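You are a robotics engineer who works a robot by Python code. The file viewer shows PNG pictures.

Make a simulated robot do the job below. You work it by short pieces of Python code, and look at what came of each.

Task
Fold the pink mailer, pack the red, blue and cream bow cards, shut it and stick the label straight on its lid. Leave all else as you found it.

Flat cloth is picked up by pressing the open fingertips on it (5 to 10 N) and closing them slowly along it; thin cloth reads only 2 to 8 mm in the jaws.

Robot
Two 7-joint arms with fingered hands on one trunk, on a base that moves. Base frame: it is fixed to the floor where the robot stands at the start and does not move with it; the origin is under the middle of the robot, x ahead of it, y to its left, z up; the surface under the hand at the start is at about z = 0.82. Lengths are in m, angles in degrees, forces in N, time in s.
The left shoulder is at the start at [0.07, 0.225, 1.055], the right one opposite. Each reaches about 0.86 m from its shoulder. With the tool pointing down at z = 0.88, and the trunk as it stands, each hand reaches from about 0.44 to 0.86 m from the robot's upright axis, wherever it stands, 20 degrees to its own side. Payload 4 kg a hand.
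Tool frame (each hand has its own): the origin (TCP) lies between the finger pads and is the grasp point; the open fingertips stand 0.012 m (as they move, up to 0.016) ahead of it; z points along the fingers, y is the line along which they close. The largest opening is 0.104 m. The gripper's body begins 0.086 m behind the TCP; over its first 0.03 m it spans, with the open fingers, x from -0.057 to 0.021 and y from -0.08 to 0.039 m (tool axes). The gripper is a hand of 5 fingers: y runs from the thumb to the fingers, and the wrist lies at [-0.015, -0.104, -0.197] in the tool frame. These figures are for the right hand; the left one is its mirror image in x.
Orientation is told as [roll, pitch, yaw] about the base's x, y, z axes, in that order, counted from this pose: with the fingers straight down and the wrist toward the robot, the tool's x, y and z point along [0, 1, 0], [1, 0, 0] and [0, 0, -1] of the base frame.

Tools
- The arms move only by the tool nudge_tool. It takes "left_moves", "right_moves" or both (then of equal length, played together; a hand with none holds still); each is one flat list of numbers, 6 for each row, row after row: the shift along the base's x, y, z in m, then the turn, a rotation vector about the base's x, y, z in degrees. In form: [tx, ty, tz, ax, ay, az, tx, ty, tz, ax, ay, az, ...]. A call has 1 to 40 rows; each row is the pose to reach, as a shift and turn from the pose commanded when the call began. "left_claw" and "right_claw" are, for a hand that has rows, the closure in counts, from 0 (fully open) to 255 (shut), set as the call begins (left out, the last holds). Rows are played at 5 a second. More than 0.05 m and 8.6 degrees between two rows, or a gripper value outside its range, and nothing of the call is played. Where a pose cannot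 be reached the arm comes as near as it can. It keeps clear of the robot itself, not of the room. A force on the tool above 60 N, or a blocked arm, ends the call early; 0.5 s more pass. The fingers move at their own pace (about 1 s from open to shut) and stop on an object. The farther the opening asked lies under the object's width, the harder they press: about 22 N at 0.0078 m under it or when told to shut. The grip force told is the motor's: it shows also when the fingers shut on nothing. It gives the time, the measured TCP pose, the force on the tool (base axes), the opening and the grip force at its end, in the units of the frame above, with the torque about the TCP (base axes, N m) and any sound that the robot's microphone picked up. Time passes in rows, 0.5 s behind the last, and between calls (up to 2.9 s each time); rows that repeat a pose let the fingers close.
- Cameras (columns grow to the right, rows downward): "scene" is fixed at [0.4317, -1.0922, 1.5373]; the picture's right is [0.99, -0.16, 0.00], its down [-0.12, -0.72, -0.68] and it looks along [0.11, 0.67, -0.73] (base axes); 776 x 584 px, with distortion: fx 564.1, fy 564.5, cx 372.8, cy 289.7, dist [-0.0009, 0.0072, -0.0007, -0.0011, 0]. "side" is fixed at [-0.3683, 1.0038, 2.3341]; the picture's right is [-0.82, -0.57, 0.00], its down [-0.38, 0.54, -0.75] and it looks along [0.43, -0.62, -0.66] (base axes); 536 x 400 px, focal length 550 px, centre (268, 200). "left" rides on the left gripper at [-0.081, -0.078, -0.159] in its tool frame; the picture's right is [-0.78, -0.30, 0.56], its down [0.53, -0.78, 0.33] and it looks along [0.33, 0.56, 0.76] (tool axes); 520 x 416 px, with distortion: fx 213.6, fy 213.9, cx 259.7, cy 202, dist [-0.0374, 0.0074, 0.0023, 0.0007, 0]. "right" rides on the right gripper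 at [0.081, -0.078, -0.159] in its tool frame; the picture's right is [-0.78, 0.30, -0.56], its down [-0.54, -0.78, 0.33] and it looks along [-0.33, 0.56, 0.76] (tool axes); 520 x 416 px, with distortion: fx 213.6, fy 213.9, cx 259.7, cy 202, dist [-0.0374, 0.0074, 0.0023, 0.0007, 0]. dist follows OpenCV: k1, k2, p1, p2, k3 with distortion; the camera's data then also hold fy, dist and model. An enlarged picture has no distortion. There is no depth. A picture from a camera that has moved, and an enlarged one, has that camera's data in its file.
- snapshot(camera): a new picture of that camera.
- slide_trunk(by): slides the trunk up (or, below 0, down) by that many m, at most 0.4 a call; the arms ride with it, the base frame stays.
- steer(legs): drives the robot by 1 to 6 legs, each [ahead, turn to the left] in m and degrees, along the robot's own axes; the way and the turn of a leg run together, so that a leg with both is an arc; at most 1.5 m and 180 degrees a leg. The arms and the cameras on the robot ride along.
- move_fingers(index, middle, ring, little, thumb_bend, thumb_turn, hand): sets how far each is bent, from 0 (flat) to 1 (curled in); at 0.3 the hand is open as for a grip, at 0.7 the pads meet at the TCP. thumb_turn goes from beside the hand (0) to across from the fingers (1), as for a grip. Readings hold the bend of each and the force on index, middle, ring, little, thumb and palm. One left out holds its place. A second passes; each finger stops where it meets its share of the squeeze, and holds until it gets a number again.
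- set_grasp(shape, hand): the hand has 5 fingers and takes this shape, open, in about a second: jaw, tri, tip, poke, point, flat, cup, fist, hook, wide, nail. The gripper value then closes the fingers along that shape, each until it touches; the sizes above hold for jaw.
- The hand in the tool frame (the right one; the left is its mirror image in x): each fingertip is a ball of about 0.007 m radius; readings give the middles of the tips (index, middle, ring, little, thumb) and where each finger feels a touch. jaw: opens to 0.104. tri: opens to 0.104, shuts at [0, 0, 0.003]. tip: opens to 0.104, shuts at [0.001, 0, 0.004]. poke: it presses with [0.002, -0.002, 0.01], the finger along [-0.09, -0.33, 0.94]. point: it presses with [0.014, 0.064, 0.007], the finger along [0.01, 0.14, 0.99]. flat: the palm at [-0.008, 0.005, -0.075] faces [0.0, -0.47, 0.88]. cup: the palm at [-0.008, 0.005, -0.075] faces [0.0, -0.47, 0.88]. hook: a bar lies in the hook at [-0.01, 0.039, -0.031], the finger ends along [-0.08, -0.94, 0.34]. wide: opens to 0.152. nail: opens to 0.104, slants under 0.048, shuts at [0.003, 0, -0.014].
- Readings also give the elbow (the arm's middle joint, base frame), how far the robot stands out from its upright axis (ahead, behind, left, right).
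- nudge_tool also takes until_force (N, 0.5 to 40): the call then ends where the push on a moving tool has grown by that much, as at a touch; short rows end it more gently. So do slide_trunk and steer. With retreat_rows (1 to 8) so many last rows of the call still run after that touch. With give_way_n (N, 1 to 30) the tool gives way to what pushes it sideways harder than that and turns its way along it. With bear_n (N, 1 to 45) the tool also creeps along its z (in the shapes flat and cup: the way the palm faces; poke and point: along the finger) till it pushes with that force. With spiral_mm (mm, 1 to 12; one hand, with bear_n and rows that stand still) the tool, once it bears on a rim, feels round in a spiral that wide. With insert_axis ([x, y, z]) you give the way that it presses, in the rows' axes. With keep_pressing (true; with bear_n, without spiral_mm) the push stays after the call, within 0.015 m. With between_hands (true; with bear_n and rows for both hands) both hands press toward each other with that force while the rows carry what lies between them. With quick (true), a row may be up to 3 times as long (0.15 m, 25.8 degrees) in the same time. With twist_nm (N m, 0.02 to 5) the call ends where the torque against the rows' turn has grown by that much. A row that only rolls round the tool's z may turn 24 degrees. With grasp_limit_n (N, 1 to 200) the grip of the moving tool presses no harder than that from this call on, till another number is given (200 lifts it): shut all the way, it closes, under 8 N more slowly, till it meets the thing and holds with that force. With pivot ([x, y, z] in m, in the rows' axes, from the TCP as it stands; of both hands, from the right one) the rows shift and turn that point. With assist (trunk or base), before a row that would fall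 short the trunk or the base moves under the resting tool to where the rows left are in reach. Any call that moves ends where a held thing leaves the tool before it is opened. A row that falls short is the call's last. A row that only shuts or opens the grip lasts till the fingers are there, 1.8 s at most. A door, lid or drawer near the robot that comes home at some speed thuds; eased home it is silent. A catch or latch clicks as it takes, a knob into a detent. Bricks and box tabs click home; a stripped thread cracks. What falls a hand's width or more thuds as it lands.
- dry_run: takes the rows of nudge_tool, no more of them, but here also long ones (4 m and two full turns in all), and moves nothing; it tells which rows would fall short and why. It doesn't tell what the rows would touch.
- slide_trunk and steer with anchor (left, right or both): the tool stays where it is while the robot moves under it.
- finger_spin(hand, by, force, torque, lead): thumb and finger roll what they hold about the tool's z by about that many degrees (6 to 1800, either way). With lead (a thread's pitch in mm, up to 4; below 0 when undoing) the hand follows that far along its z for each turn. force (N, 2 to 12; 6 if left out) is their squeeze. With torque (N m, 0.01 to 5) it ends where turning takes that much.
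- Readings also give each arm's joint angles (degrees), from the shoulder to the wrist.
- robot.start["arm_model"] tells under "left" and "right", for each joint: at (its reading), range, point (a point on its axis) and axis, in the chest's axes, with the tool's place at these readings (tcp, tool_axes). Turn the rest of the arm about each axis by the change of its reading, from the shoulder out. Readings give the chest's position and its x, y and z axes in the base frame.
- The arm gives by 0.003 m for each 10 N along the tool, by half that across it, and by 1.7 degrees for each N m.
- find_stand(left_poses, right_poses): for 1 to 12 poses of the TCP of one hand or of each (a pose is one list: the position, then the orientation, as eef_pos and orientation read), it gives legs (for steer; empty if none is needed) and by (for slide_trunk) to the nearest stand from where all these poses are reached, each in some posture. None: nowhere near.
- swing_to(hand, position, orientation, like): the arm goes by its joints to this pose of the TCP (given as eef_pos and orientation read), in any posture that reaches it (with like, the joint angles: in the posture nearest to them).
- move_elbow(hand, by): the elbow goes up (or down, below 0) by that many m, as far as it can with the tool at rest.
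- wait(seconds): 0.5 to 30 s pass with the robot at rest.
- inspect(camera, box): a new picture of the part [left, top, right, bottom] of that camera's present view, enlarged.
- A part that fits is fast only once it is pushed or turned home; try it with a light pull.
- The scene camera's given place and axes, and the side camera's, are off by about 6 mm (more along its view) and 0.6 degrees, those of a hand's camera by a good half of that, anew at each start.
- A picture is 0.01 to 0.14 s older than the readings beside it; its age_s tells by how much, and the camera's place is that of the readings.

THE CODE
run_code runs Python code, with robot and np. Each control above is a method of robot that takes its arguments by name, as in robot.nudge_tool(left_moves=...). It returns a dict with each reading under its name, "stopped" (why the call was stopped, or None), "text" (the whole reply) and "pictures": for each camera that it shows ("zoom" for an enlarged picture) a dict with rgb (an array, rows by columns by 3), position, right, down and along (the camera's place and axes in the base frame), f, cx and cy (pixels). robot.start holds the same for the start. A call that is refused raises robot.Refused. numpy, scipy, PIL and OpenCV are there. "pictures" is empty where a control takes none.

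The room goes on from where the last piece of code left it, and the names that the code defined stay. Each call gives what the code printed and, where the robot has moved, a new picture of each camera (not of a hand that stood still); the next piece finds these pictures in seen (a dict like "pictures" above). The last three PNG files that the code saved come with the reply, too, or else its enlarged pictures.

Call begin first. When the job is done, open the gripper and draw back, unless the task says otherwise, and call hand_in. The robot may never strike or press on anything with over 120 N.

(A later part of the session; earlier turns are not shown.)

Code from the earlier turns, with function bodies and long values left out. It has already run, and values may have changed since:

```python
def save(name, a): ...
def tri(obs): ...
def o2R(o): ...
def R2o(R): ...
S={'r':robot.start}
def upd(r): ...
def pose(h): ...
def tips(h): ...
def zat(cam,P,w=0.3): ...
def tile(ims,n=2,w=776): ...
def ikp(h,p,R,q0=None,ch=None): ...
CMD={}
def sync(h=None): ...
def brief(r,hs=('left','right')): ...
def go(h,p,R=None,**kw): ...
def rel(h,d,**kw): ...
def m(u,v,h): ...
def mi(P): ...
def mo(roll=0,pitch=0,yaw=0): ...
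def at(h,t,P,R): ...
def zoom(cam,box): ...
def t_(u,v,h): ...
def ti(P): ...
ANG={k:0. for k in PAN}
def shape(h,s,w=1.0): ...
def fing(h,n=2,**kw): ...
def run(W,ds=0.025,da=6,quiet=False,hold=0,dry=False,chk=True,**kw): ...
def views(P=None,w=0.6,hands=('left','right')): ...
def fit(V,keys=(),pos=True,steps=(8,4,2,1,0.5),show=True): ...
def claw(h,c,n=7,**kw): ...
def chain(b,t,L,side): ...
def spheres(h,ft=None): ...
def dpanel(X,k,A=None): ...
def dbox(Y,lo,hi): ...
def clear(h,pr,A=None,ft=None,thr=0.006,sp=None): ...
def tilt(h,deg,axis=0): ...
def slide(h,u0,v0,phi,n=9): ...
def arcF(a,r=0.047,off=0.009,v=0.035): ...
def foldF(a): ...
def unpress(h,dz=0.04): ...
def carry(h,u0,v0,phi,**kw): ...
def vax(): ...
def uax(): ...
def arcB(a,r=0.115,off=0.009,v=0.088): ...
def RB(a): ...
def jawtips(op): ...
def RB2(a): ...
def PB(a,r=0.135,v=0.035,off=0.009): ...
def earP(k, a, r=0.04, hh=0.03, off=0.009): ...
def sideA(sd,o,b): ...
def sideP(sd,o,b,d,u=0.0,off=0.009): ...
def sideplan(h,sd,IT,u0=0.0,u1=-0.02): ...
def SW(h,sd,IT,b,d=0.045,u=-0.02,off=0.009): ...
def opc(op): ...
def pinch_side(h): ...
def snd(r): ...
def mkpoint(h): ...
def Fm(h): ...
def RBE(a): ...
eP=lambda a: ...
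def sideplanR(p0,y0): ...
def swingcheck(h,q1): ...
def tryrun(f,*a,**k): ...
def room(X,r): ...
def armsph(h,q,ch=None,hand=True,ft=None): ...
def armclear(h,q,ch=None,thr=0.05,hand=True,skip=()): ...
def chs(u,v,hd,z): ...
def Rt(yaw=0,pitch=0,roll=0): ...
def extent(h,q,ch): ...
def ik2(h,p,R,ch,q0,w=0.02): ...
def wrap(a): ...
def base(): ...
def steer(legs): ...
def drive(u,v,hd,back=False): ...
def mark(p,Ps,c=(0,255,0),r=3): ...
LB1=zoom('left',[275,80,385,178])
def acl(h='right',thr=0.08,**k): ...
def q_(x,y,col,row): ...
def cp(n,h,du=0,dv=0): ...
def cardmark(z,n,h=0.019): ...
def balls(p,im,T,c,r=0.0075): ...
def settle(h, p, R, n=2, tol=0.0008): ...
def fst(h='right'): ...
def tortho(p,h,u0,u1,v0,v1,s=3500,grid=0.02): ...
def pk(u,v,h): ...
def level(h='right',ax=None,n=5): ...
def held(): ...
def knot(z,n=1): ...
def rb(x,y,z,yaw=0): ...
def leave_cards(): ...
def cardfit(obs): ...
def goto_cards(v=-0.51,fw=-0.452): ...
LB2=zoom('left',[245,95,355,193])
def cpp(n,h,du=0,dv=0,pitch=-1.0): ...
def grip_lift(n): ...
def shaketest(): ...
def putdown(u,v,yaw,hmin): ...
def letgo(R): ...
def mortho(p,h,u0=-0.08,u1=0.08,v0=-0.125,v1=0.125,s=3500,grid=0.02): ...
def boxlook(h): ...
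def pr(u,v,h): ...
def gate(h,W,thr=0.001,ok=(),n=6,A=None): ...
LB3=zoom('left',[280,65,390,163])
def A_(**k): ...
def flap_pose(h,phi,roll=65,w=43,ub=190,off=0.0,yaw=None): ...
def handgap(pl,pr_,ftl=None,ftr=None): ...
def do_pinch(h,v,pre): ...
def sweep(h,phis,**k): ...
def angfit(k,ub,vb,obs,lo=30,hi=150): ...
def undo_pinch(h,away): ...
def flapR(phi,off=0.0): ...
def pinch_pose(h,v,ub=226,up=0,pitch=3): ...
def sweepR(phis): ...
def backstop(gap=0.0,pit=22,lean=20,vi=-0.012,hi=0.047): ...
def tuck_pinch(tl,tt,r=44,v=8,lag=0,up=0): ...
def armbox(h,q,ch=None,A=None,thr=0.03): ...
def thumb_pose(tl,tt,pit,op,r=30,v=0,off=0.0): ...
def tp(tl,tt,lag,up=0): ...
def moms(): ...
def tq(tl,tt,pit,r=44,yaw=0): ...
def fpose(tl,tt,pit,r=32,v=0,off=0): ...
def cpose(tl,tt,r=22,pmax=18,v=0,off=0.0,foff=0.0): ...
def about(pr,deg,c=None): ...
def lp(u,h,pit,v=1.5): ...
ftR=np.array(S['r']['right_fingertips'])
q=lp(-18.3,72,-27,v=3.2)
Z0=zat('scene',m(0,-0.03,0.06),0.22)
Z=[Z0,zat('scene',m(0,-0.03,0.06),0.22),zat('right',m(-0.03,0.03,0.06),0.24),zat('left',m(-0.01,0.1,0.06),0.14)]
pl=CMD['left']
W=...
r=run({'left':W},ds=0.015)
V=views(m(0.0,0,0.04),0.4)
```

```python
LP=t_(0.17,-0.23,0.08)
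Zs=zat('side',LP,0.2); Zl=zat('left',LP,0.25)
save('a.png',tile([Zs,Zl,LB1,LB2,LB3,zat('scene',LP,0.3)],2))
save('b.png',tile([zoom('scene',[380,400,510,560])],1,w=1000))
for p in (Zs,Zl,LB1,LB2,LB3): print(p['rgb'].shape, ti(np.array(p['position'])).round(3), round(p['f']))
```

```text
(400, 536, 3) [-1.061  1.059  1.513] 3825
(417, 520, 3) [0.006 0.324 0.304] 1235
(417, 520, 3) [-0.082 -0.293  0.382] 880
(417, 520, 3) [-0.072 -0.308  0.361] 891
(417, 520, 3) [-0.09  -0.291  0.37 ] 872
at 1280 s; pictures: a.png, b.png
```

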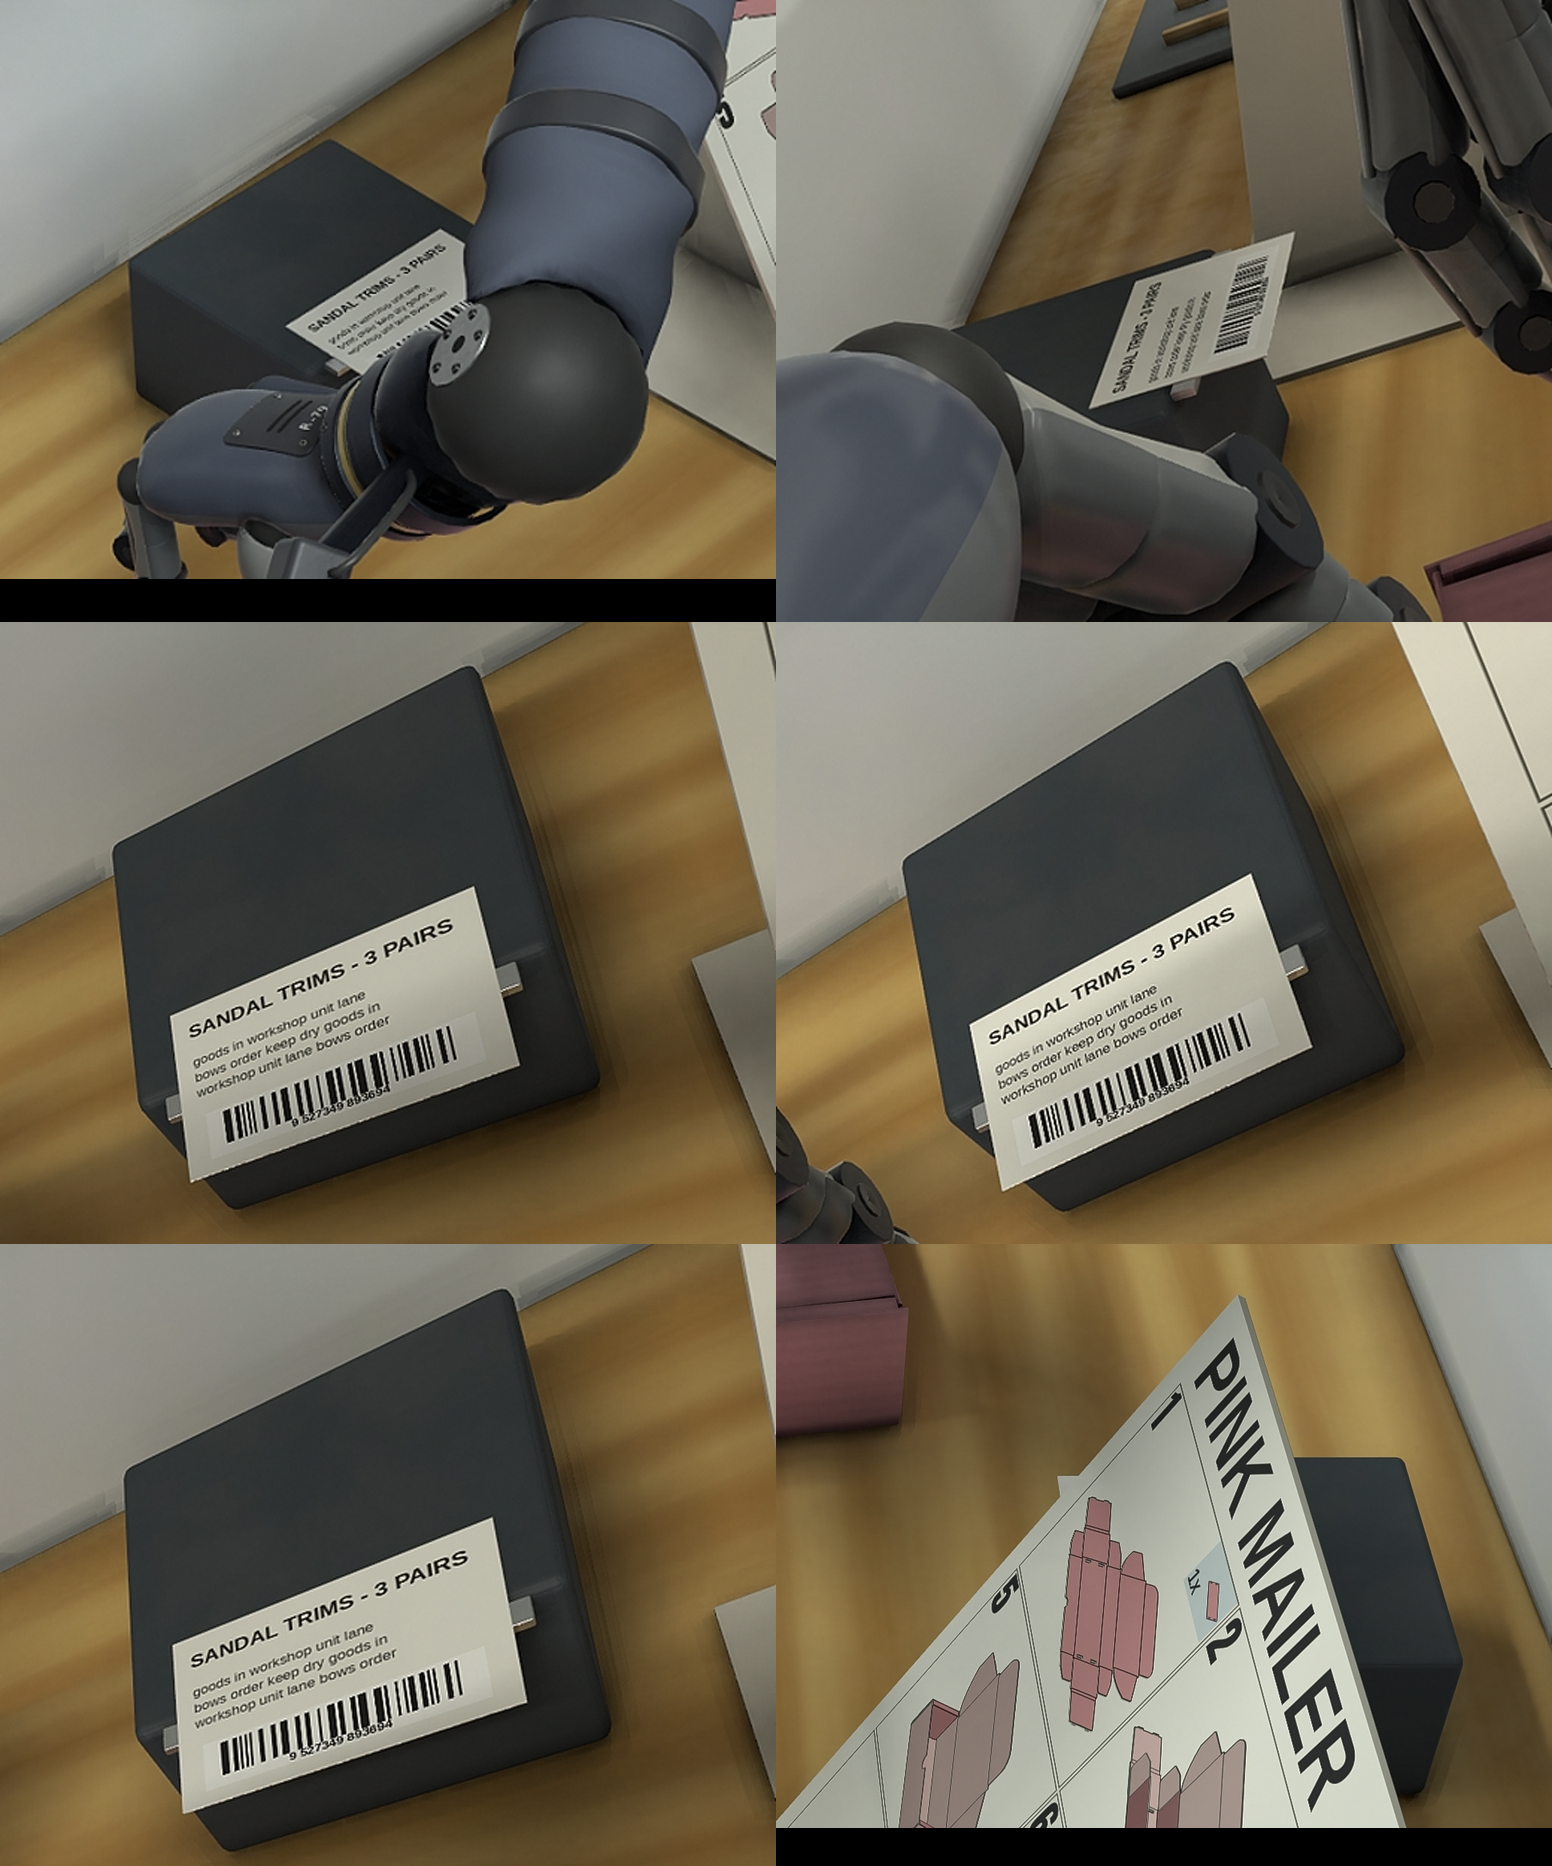

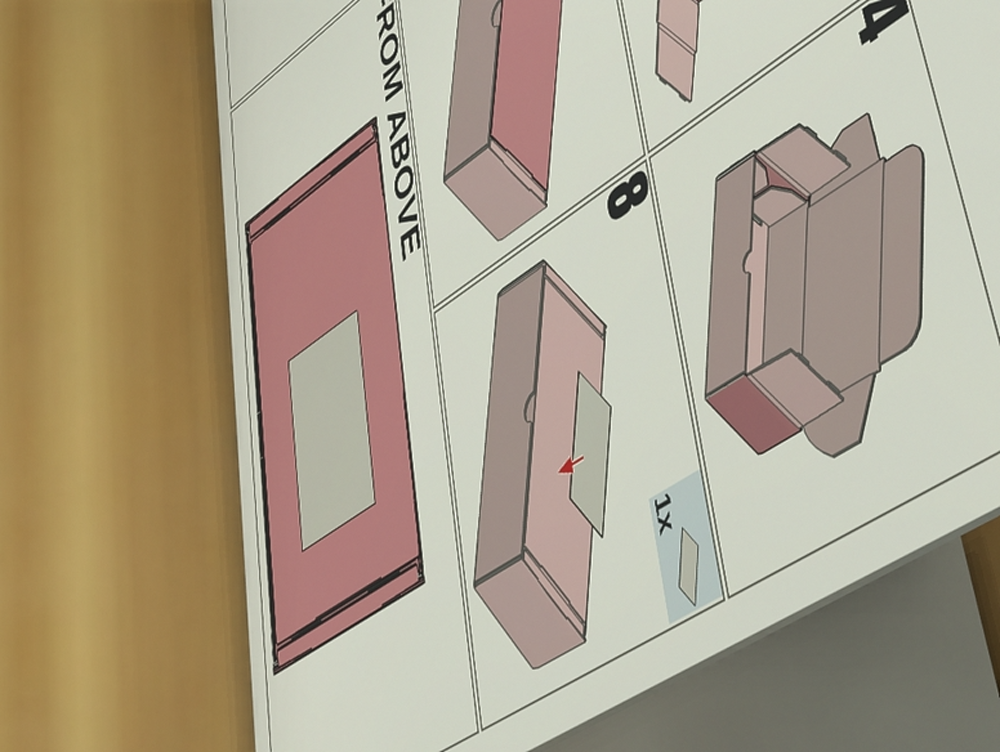

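```python
Zc=zat('scene',LP,0.3)
def px(p,x,y,ox,oy):
    k=p['rgb'].shape[1]/776; return (p,np.array([(x-ox+0.5)*k-0.5,(y-oy+0.5)*k-0.5]))
obs={'BL':[px(LB1,170,1016,0,622),px(LB2,970,1025,776,622),px(LB3,173,1644,0,1244),px(Zl,1090,407,776,0),px(Zs,286,326,0,0)],
'BR':[px(LB1,474,886,0,622),px(LB2,1252,874,776,622),px(LB3,493,1517,0,1244),px(Zl,1137,279,776,0),px(Zs,441,229,0,0)],
'FR':[px(LB1,519,1066,0,622),px(LB2,1312,1047,776,622),px(LB3,527,1702,0,1244),px(Zl,1294,232,776,0)],
'FL':[px(LB1,190,1183,0,622),px(LB2,1002,1191,776,622),px(LB3,183,1813,0,1244),px(Zl,1267,356,776,0),px(Zc,1057,1476,776,1244)],
'barL':[px(LB1,170,1120,0,622),px(LB3,166,1750,0,1244),px(Zl,1196,391,776,0),px(Zs,338,371,0,0)]}
LC={}
for k,o in obs.items():
    X,res=tri(o); LC[k]=X; print(k,(ti(X)*1000).round(1),res)
print('w',np.linalg.norm(LC['BL']-LC['BR']),np.linalg.norm(LC['FL']-LC['FR']),'h',np.linalg.norm(LC['BL']-LC['FL']),np.linalg.norm(LC['BR']-LC['FR']))
hz=ti(np.mean([LC[k] for k in ('BL','BR','FR','FL')],0))[2]
save('a.png',np.hstack([tortho(p,hz,0.10,0.31,-0.33,-0.15,s=4000) for p in (LB1,LB3)]))
```

```text
BL [ 194.1 -190.4   75.4] [0.0007 0.0006 0.0008 0.0007 0.0006]
BR [ 189.9 -280.6   75.6] [0.0007 0.0006 0.001  0.001  0.0002]
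FR [ 130.3 -277.7   74.8] [0.001  0.0007 0.001  0.0015]
FL [ 134.2 -187.2   75. ] [0.001  0.0009 0.0007 0.0009 0.0008]
barL [ 158.8 -184.    73.5] [0.0007 0.0007 0.0008 0.0015]
w 0.09030018220251326 0.09054486713488734 h 0.05999293630377568 0.05968759485363154
at 1280 s; pictures: a.png
```

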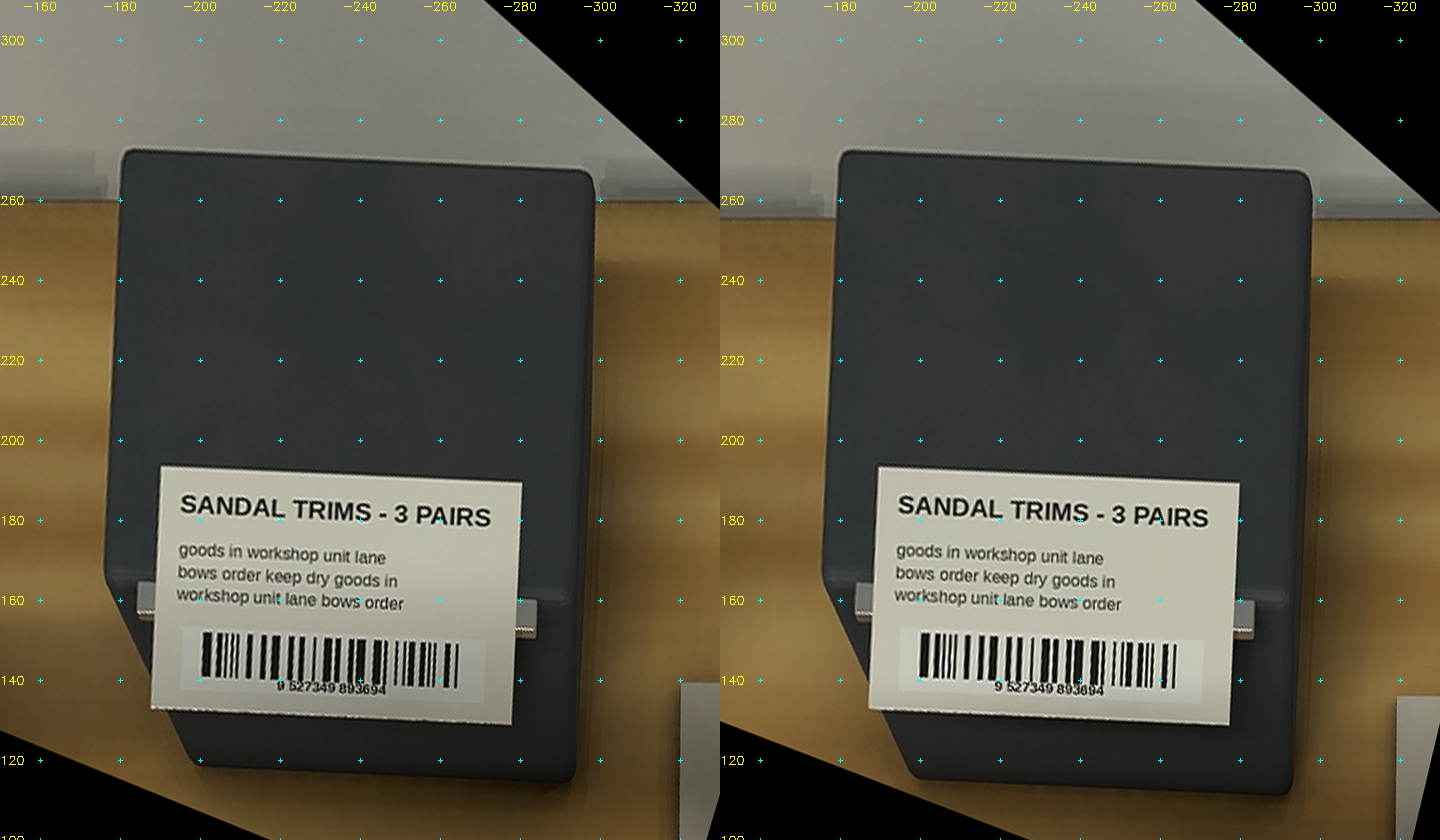

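```python
Lc=np.mean([LC[k] for k in ('BL','BR','FR','FL')],0)
lv=(LC['BL']+LC['FL']-LC['BR']-LC['FR']); lv[2]=0; lv/=np.linalg.norm(lv); lu=np.cross(lv,[0,0,1.])
Lyaw=np.degrees(np.arctan2(lu[1],lu[0])); print('label centre',Lc,'yaw',Lyaw)
def lab(u,v,h): return Lc+lu*u/1e3+lv*v/1e3+np.array([0,0,h/1e3])
PIT=-63
Rl=o2R([0,PIT,Lyaw]); PK=at('right',[0,0,0.0035],lab(-18,0,0),Rl)
PL_=at('right',[0,0,0.0035],m(-0.012,0,0.064+0.022),mo(0,PIT,0))
def p6(pr): return [float(x) for x in np.r_[pr[0],R2o(pr[1])]]
print(p6(PK),p6(PL_))
r=robot.find_stand(right_poses=[p6(PK),p6((PK[0]-lu*0.05,Rl)),p6((PK[0]-lu*0.04+[0,0,0.06],Rl)),p6(PL_),p6((PL_[0]+[0,0,0.05],PL_[1])),p6((PL_[0]-uax()*0.05,PL_[1]))]); print(r['text'])
```

```text
label centre [ 0.707  -0.4187  0.8952] yaw -8.913626400419712
[0.6861249337207252, -0.41540708903456036, 0.8967789970918821, -7.951386703658792e-16, -62.999999999999986, -8.913626400419709] [0.5761969674562589, -0.1302852374879734, 0.9075889667490883, 1.2424041724466862e-17, -63.0, 0.19999999999999654]
legs: []
by: 0.0
at 1280 s; pictures: scene, side
```

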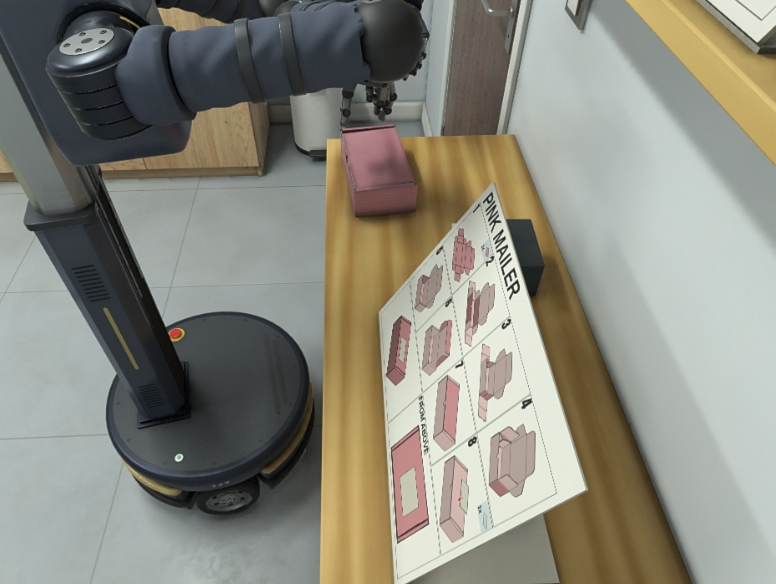

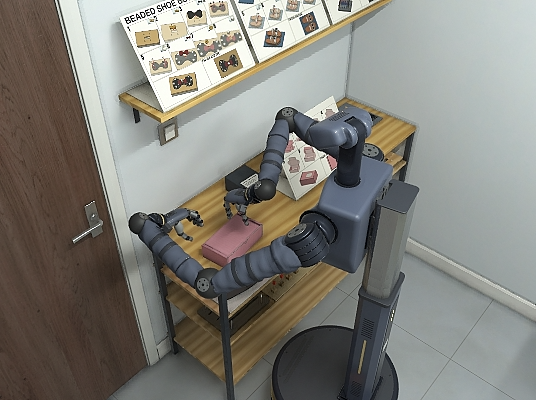

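```python
print([ (k,S['r'][k]) for k in S['r'] if 'chest' in k or 'stand' in k])
print('left elbow',ti(np.array(S['r']['left_elbow'])).round(3))
for q0 in ([20,30,-20,110,60,-40,20],[0,10,0,100,90,-20,0],[40,60,-30,120,70,-80,40]):
    for nm,pr in (('pick',PK),('place',PL_)):
        q=ikp('right',*pr,q0=q0); print('   ',nm,armclear('right',q,thr=0.04))
```

```text
[('stands out', [0.673, 0.27, 0.444, 0.343]), ('chest position', [0.1315, -0.1939, 1.2094]), ('chest axes', [[0.9956, 0.0933, -0.0002], [-0.0933, 0.9956, -0.0001], [0.0002, 0.0002, 1.0]])]
left elbow [-0.199  0.353  0.222]
right q [-15.  -6.   5. 110.  50.   9. -55.] err 0.0000 0.0 margin 17 elbow [ 0.15 -0.39  0.89] wrist [ 0.46 -0.4   0.89]
    pick {'TABLE': ('thumb2', 13), 'DISP': ('ind2', -8), 'BOARD': ('palm', 26)}
right q [ -5.   4. -56. 104. -99. -61.  86.] err 0.0000 0.0 margin 27 elbow [ 0.21 -0.42  0.88] wrist [ 0.35 -0.15  0.9 ]
    place {'TABLE': ('thumb2', 24)}
right q [-15.  12.  -8. 110.  85.  27. -79.] err 0.0000 0.0 margin 34 elbow [ 0.17 -0.48  0.89] wrist [ 0.46 -0.4   0.89]
    pick {'TABLE': ('thumb2', 13), 'DISP': ('ind2', -8), 'BOARD': ('palm', 26)}
right q [-14.  -4. -46. 104.  70.  48. -90.] err 0.0000 0.0 margin 19 elbow [ 0.15 -0.38  0.89] wrist [ 0.35 -0.15  0.9 ]
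    place {'TABLE': ('thumb2', 24)}
right q [ -3.  39. -36. 110. -77. -57. 104.] err 0.0000 0.0 margin 34 elbow [ 0.24 -0.61  0.95] wrist [ 0.46 -0.4   0.89]
    pick {'TABLE': ('thumb2', 13), 'DISP': ('ind2', -8), 'BOARD': ('palm', 26)}
right q [  7.  10. -69. 104. -89. -74.  85.] err 0.0000 0.0 margin 33 elbow [ 0.27 -0.44  0.88] wrist [ 0.35 -0.15  0.9 ]
    place {'TABLE': ('thumb2', 24)}
at 1280 s; pictures: none, as the robot has not moved
```

```python
steer([[-0.10,0]])
acl('right',0.1); acl('left',0.1)
print(ti(pose('right')[0]).round(3),ti(pose('left')[0]).round(3))
r=go('right',t_(-0.03,-0.12,0.20),Rt(0,-20,0),ds=0.03,da=6); acl('right',0.1)
r=upd(robot.move_elbow(hand='right',by=-0.4)); sync(); brief(r,['right']); acl('right',0.1)
```

```text
base [ 0.0347 -0.2026] 5.3 table [-0.53  -0.093] stopped None
  clear right {} elbow [-0.09  -0.281  0.422]
  clear left {} elbow [-0.294  0.332  0.223]
[-0.084  0.018  0.161] [-0.05   0.167  0.169]
  right [ 0.5305 -0.2829  1.0191] [0.0, -20.0, -6.3] F [0.2, -0.2, -0.5] ff [0.0, 0.1, 0.1, 0.1, 0.0, 0.0] op 0.052 q [105, 35, -114, 135, 36, -94, 117]
  clear right {} elbow [-0.115 -0.415  0.454]
  right [ 0.5301 -0.2819  1.0206] [0.2, -19.8, -6.4] F [0.8, 0.3, 0.3] ff [0.0, 0.1, 0.0, 0.0, 0.0, 0.0] op 0.052 q [21, 1, -28, 135, -25, -106, 25]
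  clear right {} elbow [-0.286 -0.273  0.088]
at 1287 s; pictures: scene, right, left, side
```

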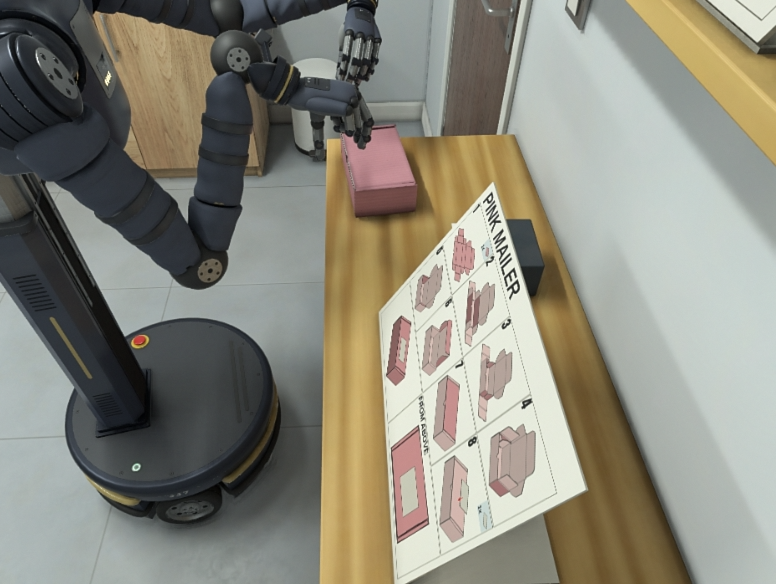

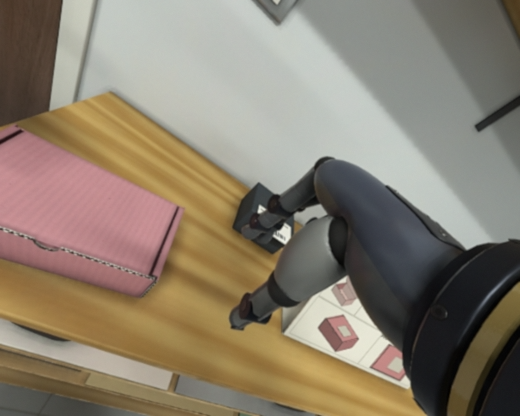

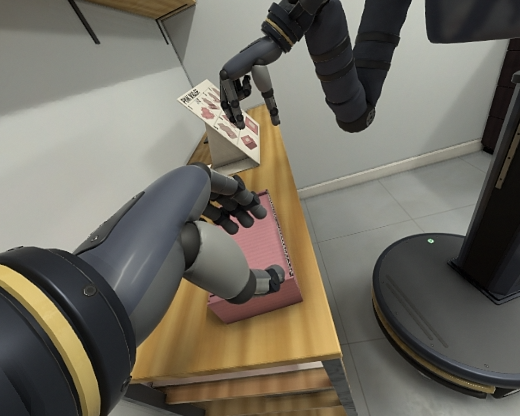

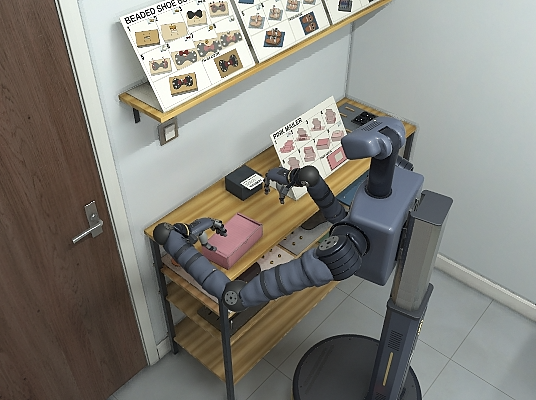

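```python
shape('right','tri',1.0)
r=claw('right',255,n=12,grasp_limit_n=7); print(r['right_fingertips'],r['right_opening'],r['right_finger forces'],r['right_touch'])
ftC=np.array(r['right_fingertips'])
r=claw('right',opc(0.03),n=8); print(r['right_fingertips'],r['right_opening'])
ftO=np.array(r['right_fingertips'])
sync()
PRE=(PK[0]-lu*0.05,Rl)
W=[(t_(0.03,-0.18,0.16),o2R([0,-50,Lyaw])),(PK[0]-lu*0.07+[0,0,0.035],Rl),PRE,PK]
q=None
for w in W:
    q=ikp('right',*w,q0=q); print('   ',armclear('right',q,thr=0.04),clear('right',w,thr=0.02))
run({'right':W},ds=0.03,da=6,dry=True)
```

```text
Traceback (most recent call last):
  File "code199", line 2, in <module>
    r=claw('right',255,n=12,grasp_limit_n=7); print(r['right_fingertips'],r['right_opening'],r['right_finger forces'],r['right_touch'])
                                                                                                                      ~^^^^^^^^^^^^^^^
KeyError: 'right_touch'
at 1295 s; pictures: scene, right, side
```

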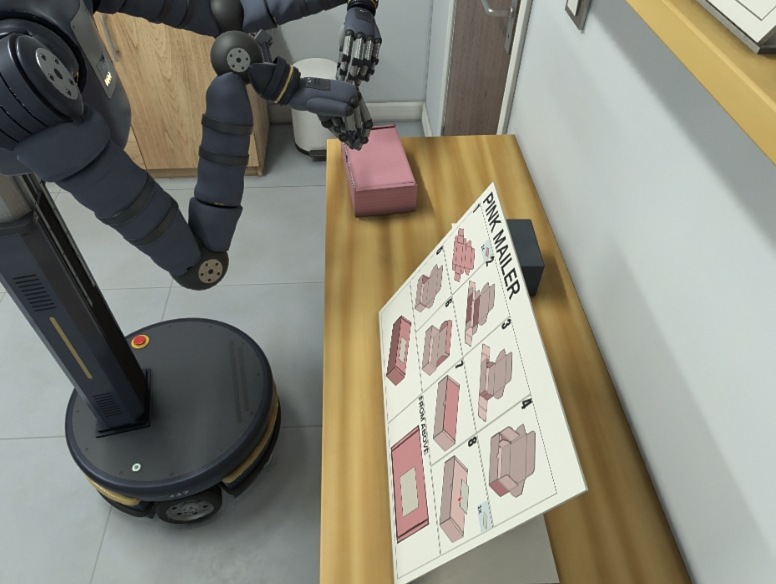

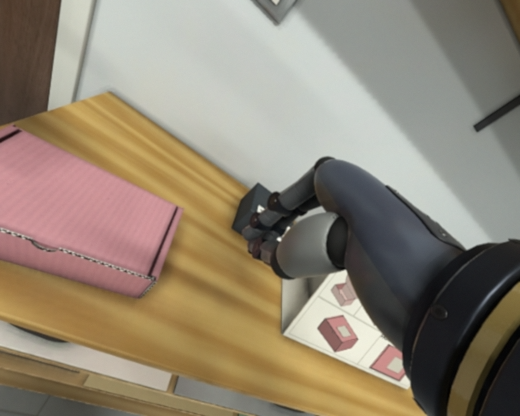

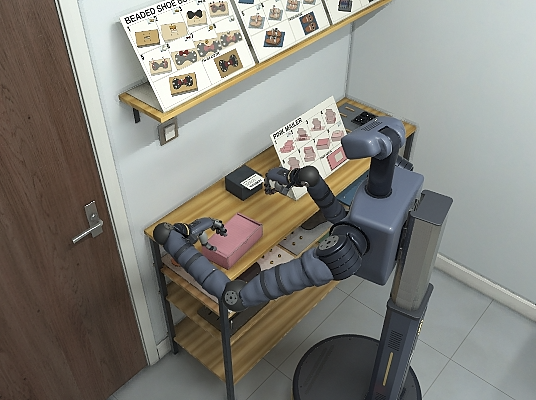

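```python
r=S['r']; print(r['right_fingertips'],r['right_opening'],r['right_finger forces'])
ftC=np.array(r['right_fingertips'])
save('a.png',tile([zat('scene',pose('right')[0]+[-0.03,0,0.03],0.16),zat('left',pose('right')[0]+[-0.03,0,0.03],0.16)],2))
r=claw('right',opc(0.03),n=8); print(r['right_fingertips'],r['right_opening'])
ftO=np.array(r['right_fingertips'])
sync()
PRE=(PK[0]-lu*0.05,Rl)
W=[(t_(0.03,-0.18,0.16),o2R([0,-50,Lyaw])),(PK[0]-lu*0.07+[0,0,0.035],Rl),PRE,PK]
q=None
for w in W:
    q=ikp('right',*w,q0=q); print('   ',armclear('right',q,thr=0.04),clear('right',w,thr=0.02))
run({'right':W},ds=0.03,da=6,dry=True)
```

```text
[[0.0084, 0.0016, 0.0039], [-0.0088, 0.0018, 0.0032], [-0.0251, -0.0048, -0.0664], [-0.0368, -0.0047, -0.0716], [-0.0001, -0.005, 0.0019]] 0.0001 [0.1, 0.0, 0.0, 0.0, 0.0, 0.0]
[[0.0085, 0.0218, 0.004], [-0.0087, 0.0217, 0.0044], [-0.0241, -0.0069, -0.0558], [-0.0375, -0.008, -0.0612], [0.0, -0.0231, 0.003]] 0.0301
right q [  1.  21. -28. 128. -47. -60.  55.] err 0.0000 0.0 margin 16 elbow [ 0.16 -0.53  0.9 ] wrist [ 0.36 -0.33  1.03]
    {} {}
right q [ -2.  29. -27. 112. -74. -47.  92.] err 0.0000 0.0 margin 32 elbow [ 0.15 -0.57  0.92] wrist [ 0.39 -0.38  0.93]
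    {} {}
right q [  1.  27. -28. 103. -80. -46. 100.] err 0.0000 0.0 margin 41 elbow [ 0.16 -0.56  0.91] wrist [ 0.41 -0.39  0.89]
    {'TABLE': ('fore', 35), 'DISP': ('ind2', 24), 'BOARD': ('lit0', 36)} {}
right q [  8.  25. -26.  94. -80. -41. 102.] err 0.0000 0.0 margin 48 elbow [ 0.19 -0.55  0.91] wrist [ 0.46 -0.4   0.89]
    {'TABLE': ('fore', 23), 'DISP': ('thumb2', -6), 'BOARD': ('palm', 26)} {'DISP': ('thumb2', -6.2)}
dry: ok 13
at 1297 s; pictures: scene, right, side, a.png
```

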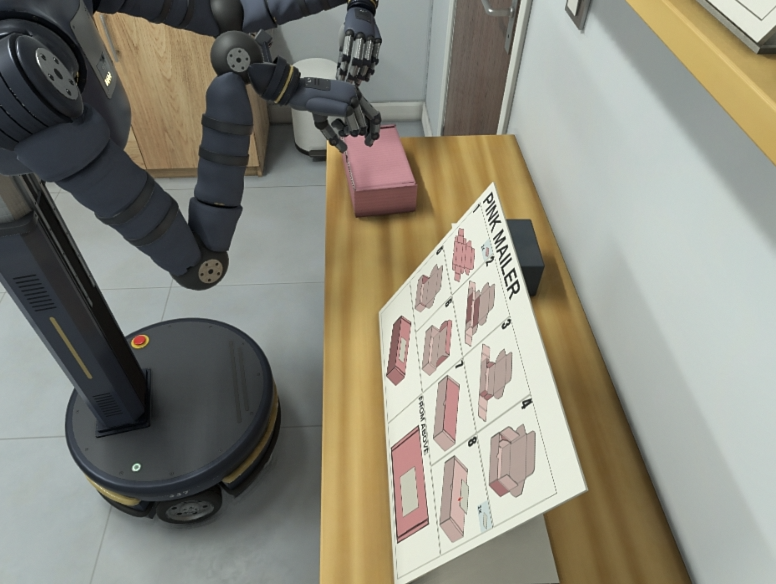

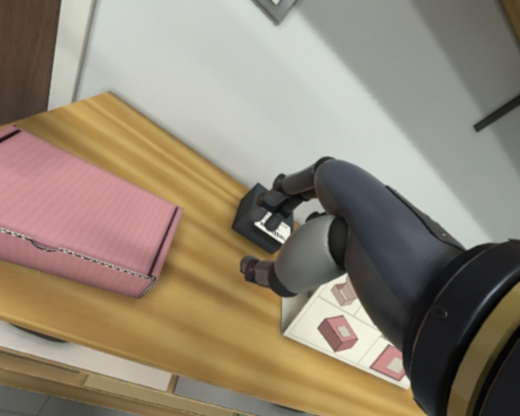

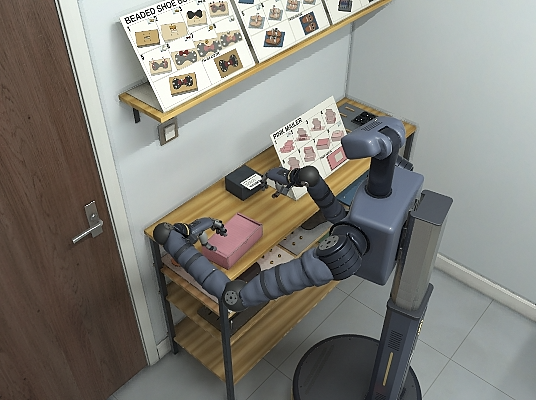

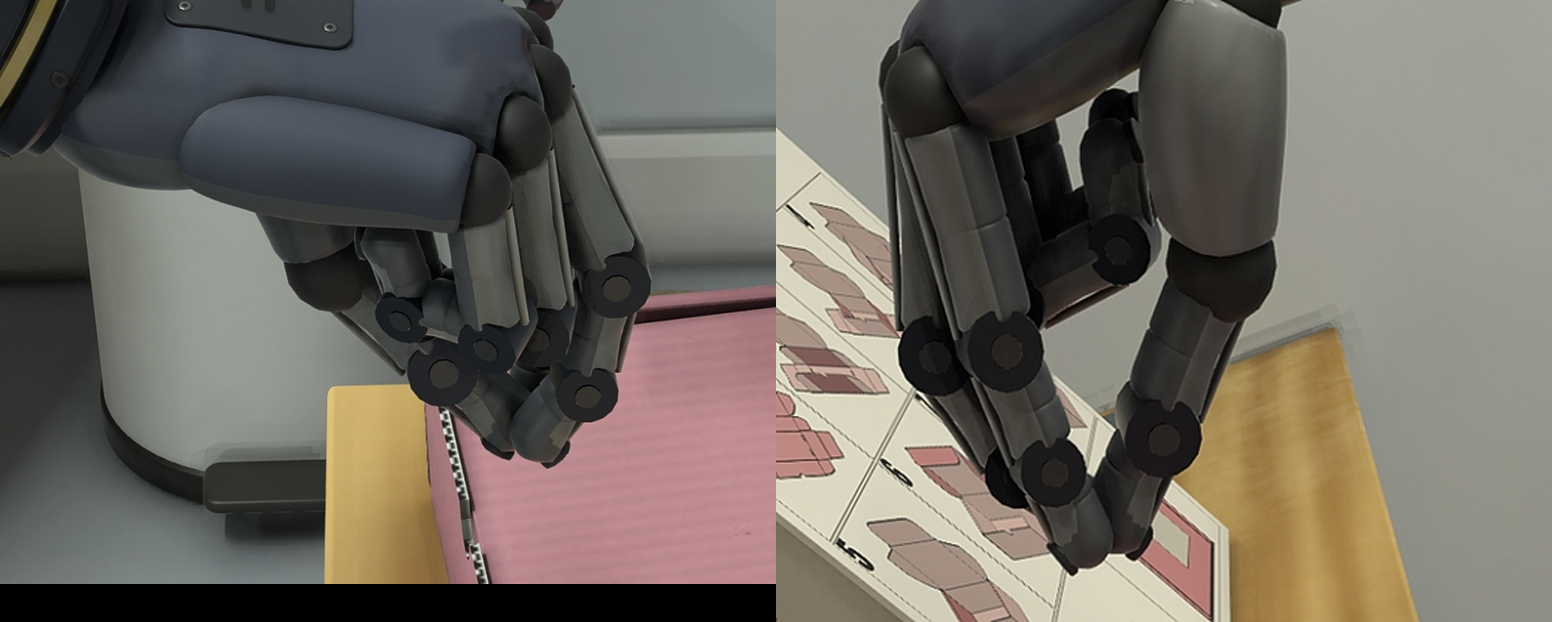

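```python
r=run({'right':W[:2]},ds=0.025,da=6); acl('right',0.06)
r=go('right',*PRE,ds=0.015); settle('right',*PRE); acl('right',0.06)
Z=[zat('right',Lc-lu*0.03,0.2),zat('side',Lc-lu*0.05,0.25),zat('left',Lc-lu*0.05,0.25),zat('scene',Lc-lu*0.1,0.3)]
pts=[LC[k] for k in ('BL','BR','FR','FL')]+list(tips('right')[[0,1,4]])
save('a.png',tile([mark(z,pts) for z in Z],2))
```

```text
right [ 0.6166 -0.4057  0.9315] [-0.1, -62.9, -8.5] F [0.0, -0.1, -0.2] ff [0.0, 0.1, 0.1, 0.0, 0.0, 0.0] op 0.0302 q [-4, 24, -21, 112, -75, -41, 89]
  clear right {'DISP': ('ind2', 59), 'BOARD': ('lit0', 48)} elbow [-0.396 -0.424  0.082]
  right [ 0.6367 -0.4092  0.897 ] [-0.1, -62.9, -8.6] F [0.6, -0.4, -0.3] ff [0.1, 0.0, 0.0, 0.1, 0.0, 0.0] op 0.0302 q [-2, 23, -22, 103, -83, -40, 99]
  settled [ 0.1 -0.6 -0.6]
  clear right {'TABLE': ('fore', 35), 'DISP': ('ind2', 23), 'BOARD': ('lit0', 34)} elbow [-0.389 -0.417  0.079]
at 1302 s; pictures: scene, right, side, a.png
```

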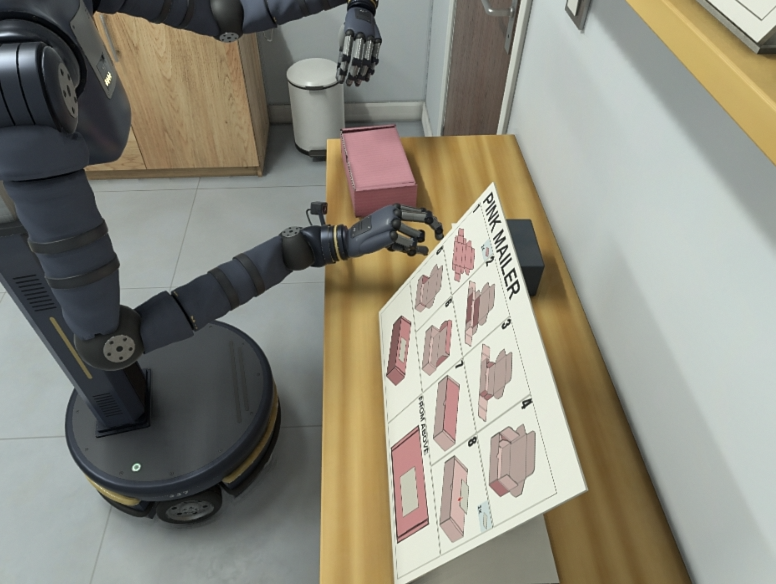

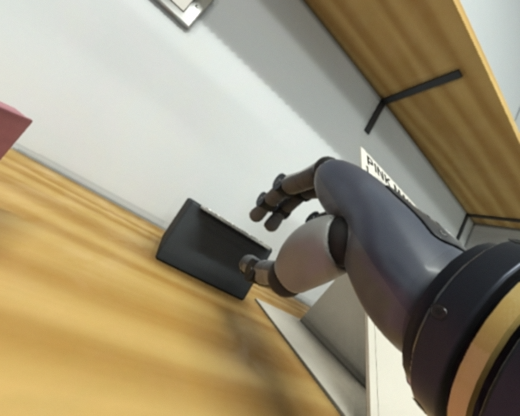

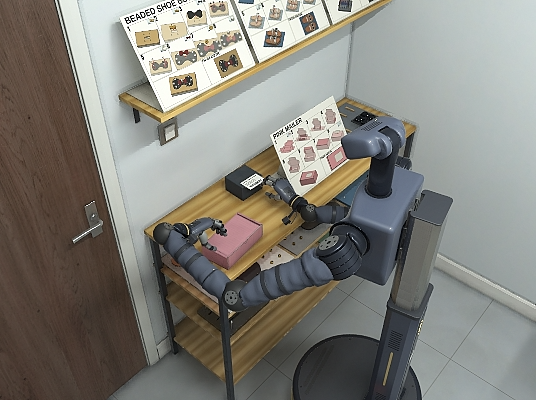

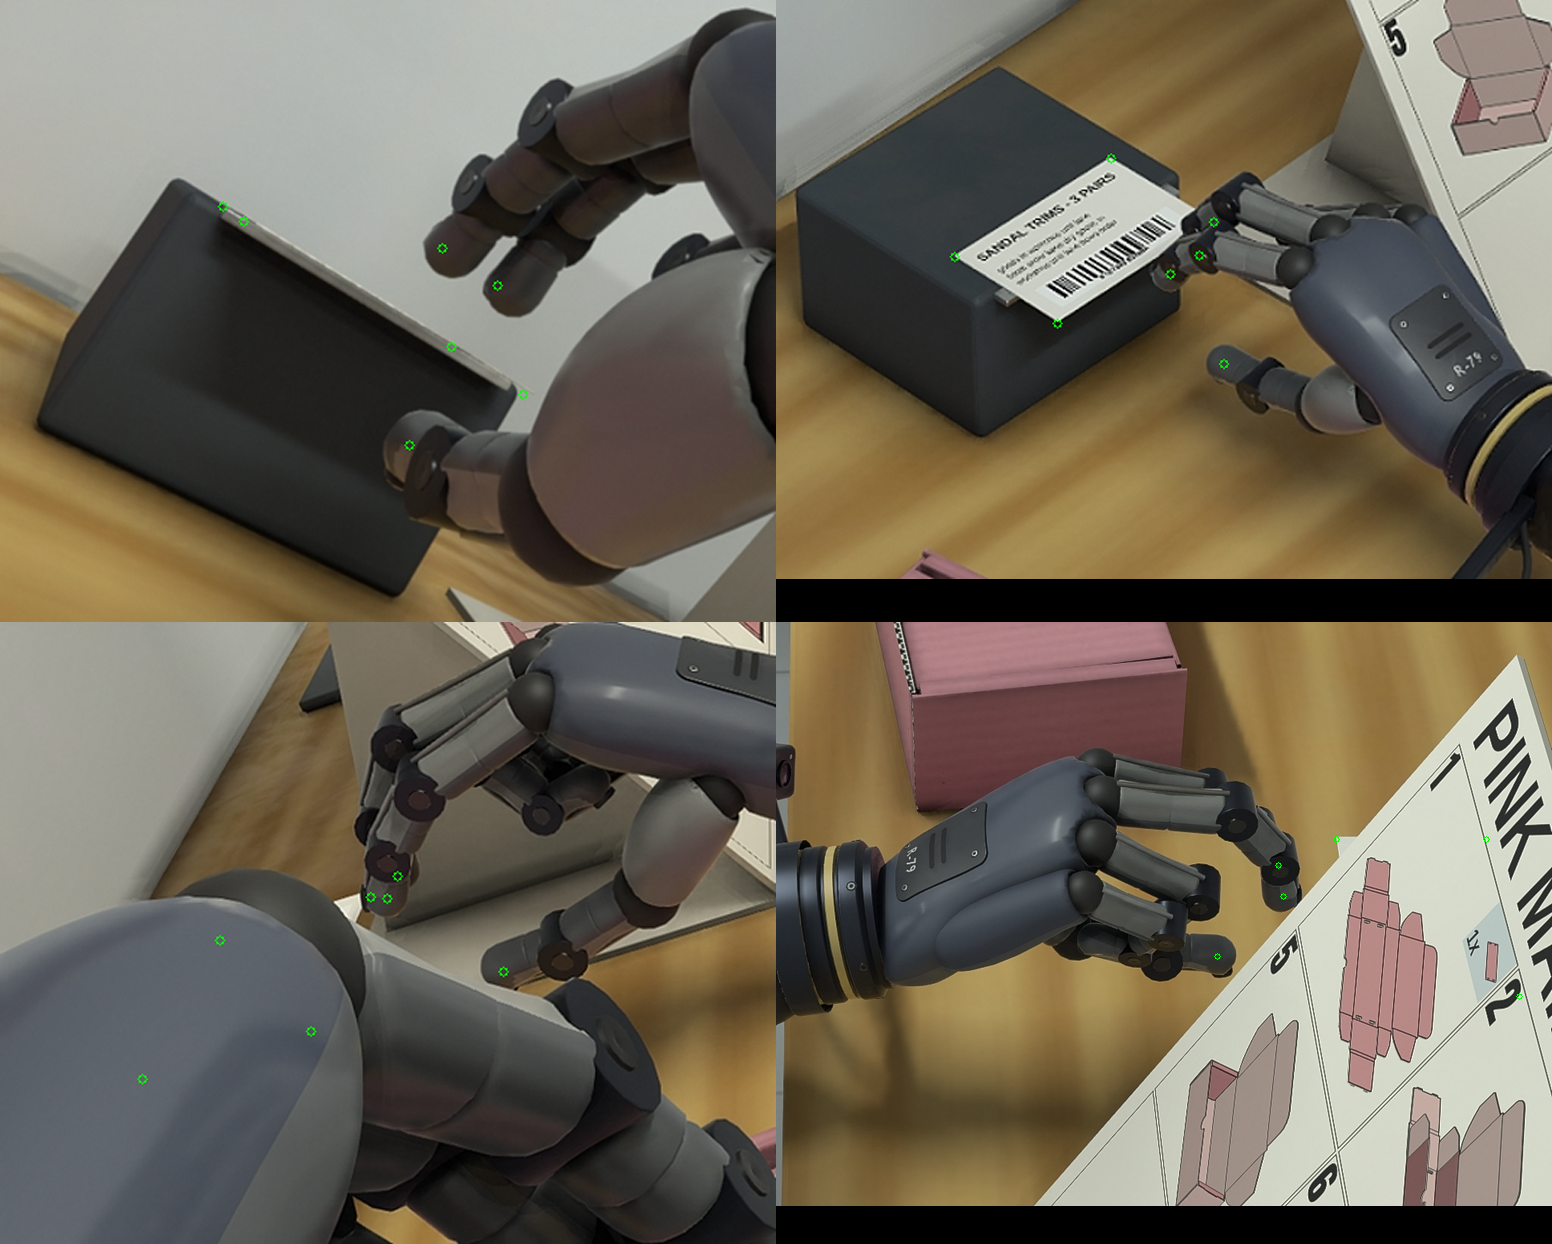

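```python
PK=at('right',[0,-0.0008,0.003],lab(-17.5,0,0.3),Rl)
r=go('right',*PK,ds=0.006,until_force=2.5); settle('right',*PK); acl('right',0.04)
def labc(P): P=np.atleast_2d(P)-Lc; return (np.c_[P@lu,P@lv,P[:,2]]*1000).round(1)
print(labc(tips('right'))[[0,1,4]])
Z0=zat('right',Lc-lu*0.02,0.16)
r=claw('right',opc(0.012),n=5); print(labc(tips('right'))[[0,1,4]]); fst()
Z1=zat('right',Lc-lu*0.02,0.16)
save('a.png',tile([Z0,Z1,zat('side',Lc-lu*0.02,0.2)],2))
```

```text
right [ 0.6854 -0.4141  0.8965] [-0.2, -62.8, -9.1] F [0.4, 0.5, 0.4] ff [0.0, 0.0, 0.0, 0.1, 0.0, 0.0] op 0.0302 q [6, 21, -22, 94, -82, -37, 100]
  settled [ 0.5 -1.7  0.3]
  clear right {'TABLE': ('fore', 25), 'DISP': ('thumb2', -8), 'BOARD': ('palm', 25)} elbow [-0.345 -0.402  0.083]
[[ -5.5   6.8  20.3]
 [ -5.3 -10.4  20. ]
 [-27.   -1.6 -19.2]]
[[ -9.5   7.   13. ]
 [ -9.5 -10.4  12.8]
 [-22.7  -1.3 -10.5]]
  op 0.0133 grip 0.0 ff [0.0, 0.1, 0.0, 0.0, 0.1, 0.0] F [0.1, 0.6, -0.6] []
at 1308 s; pictures: scene, right, side, a.png
```

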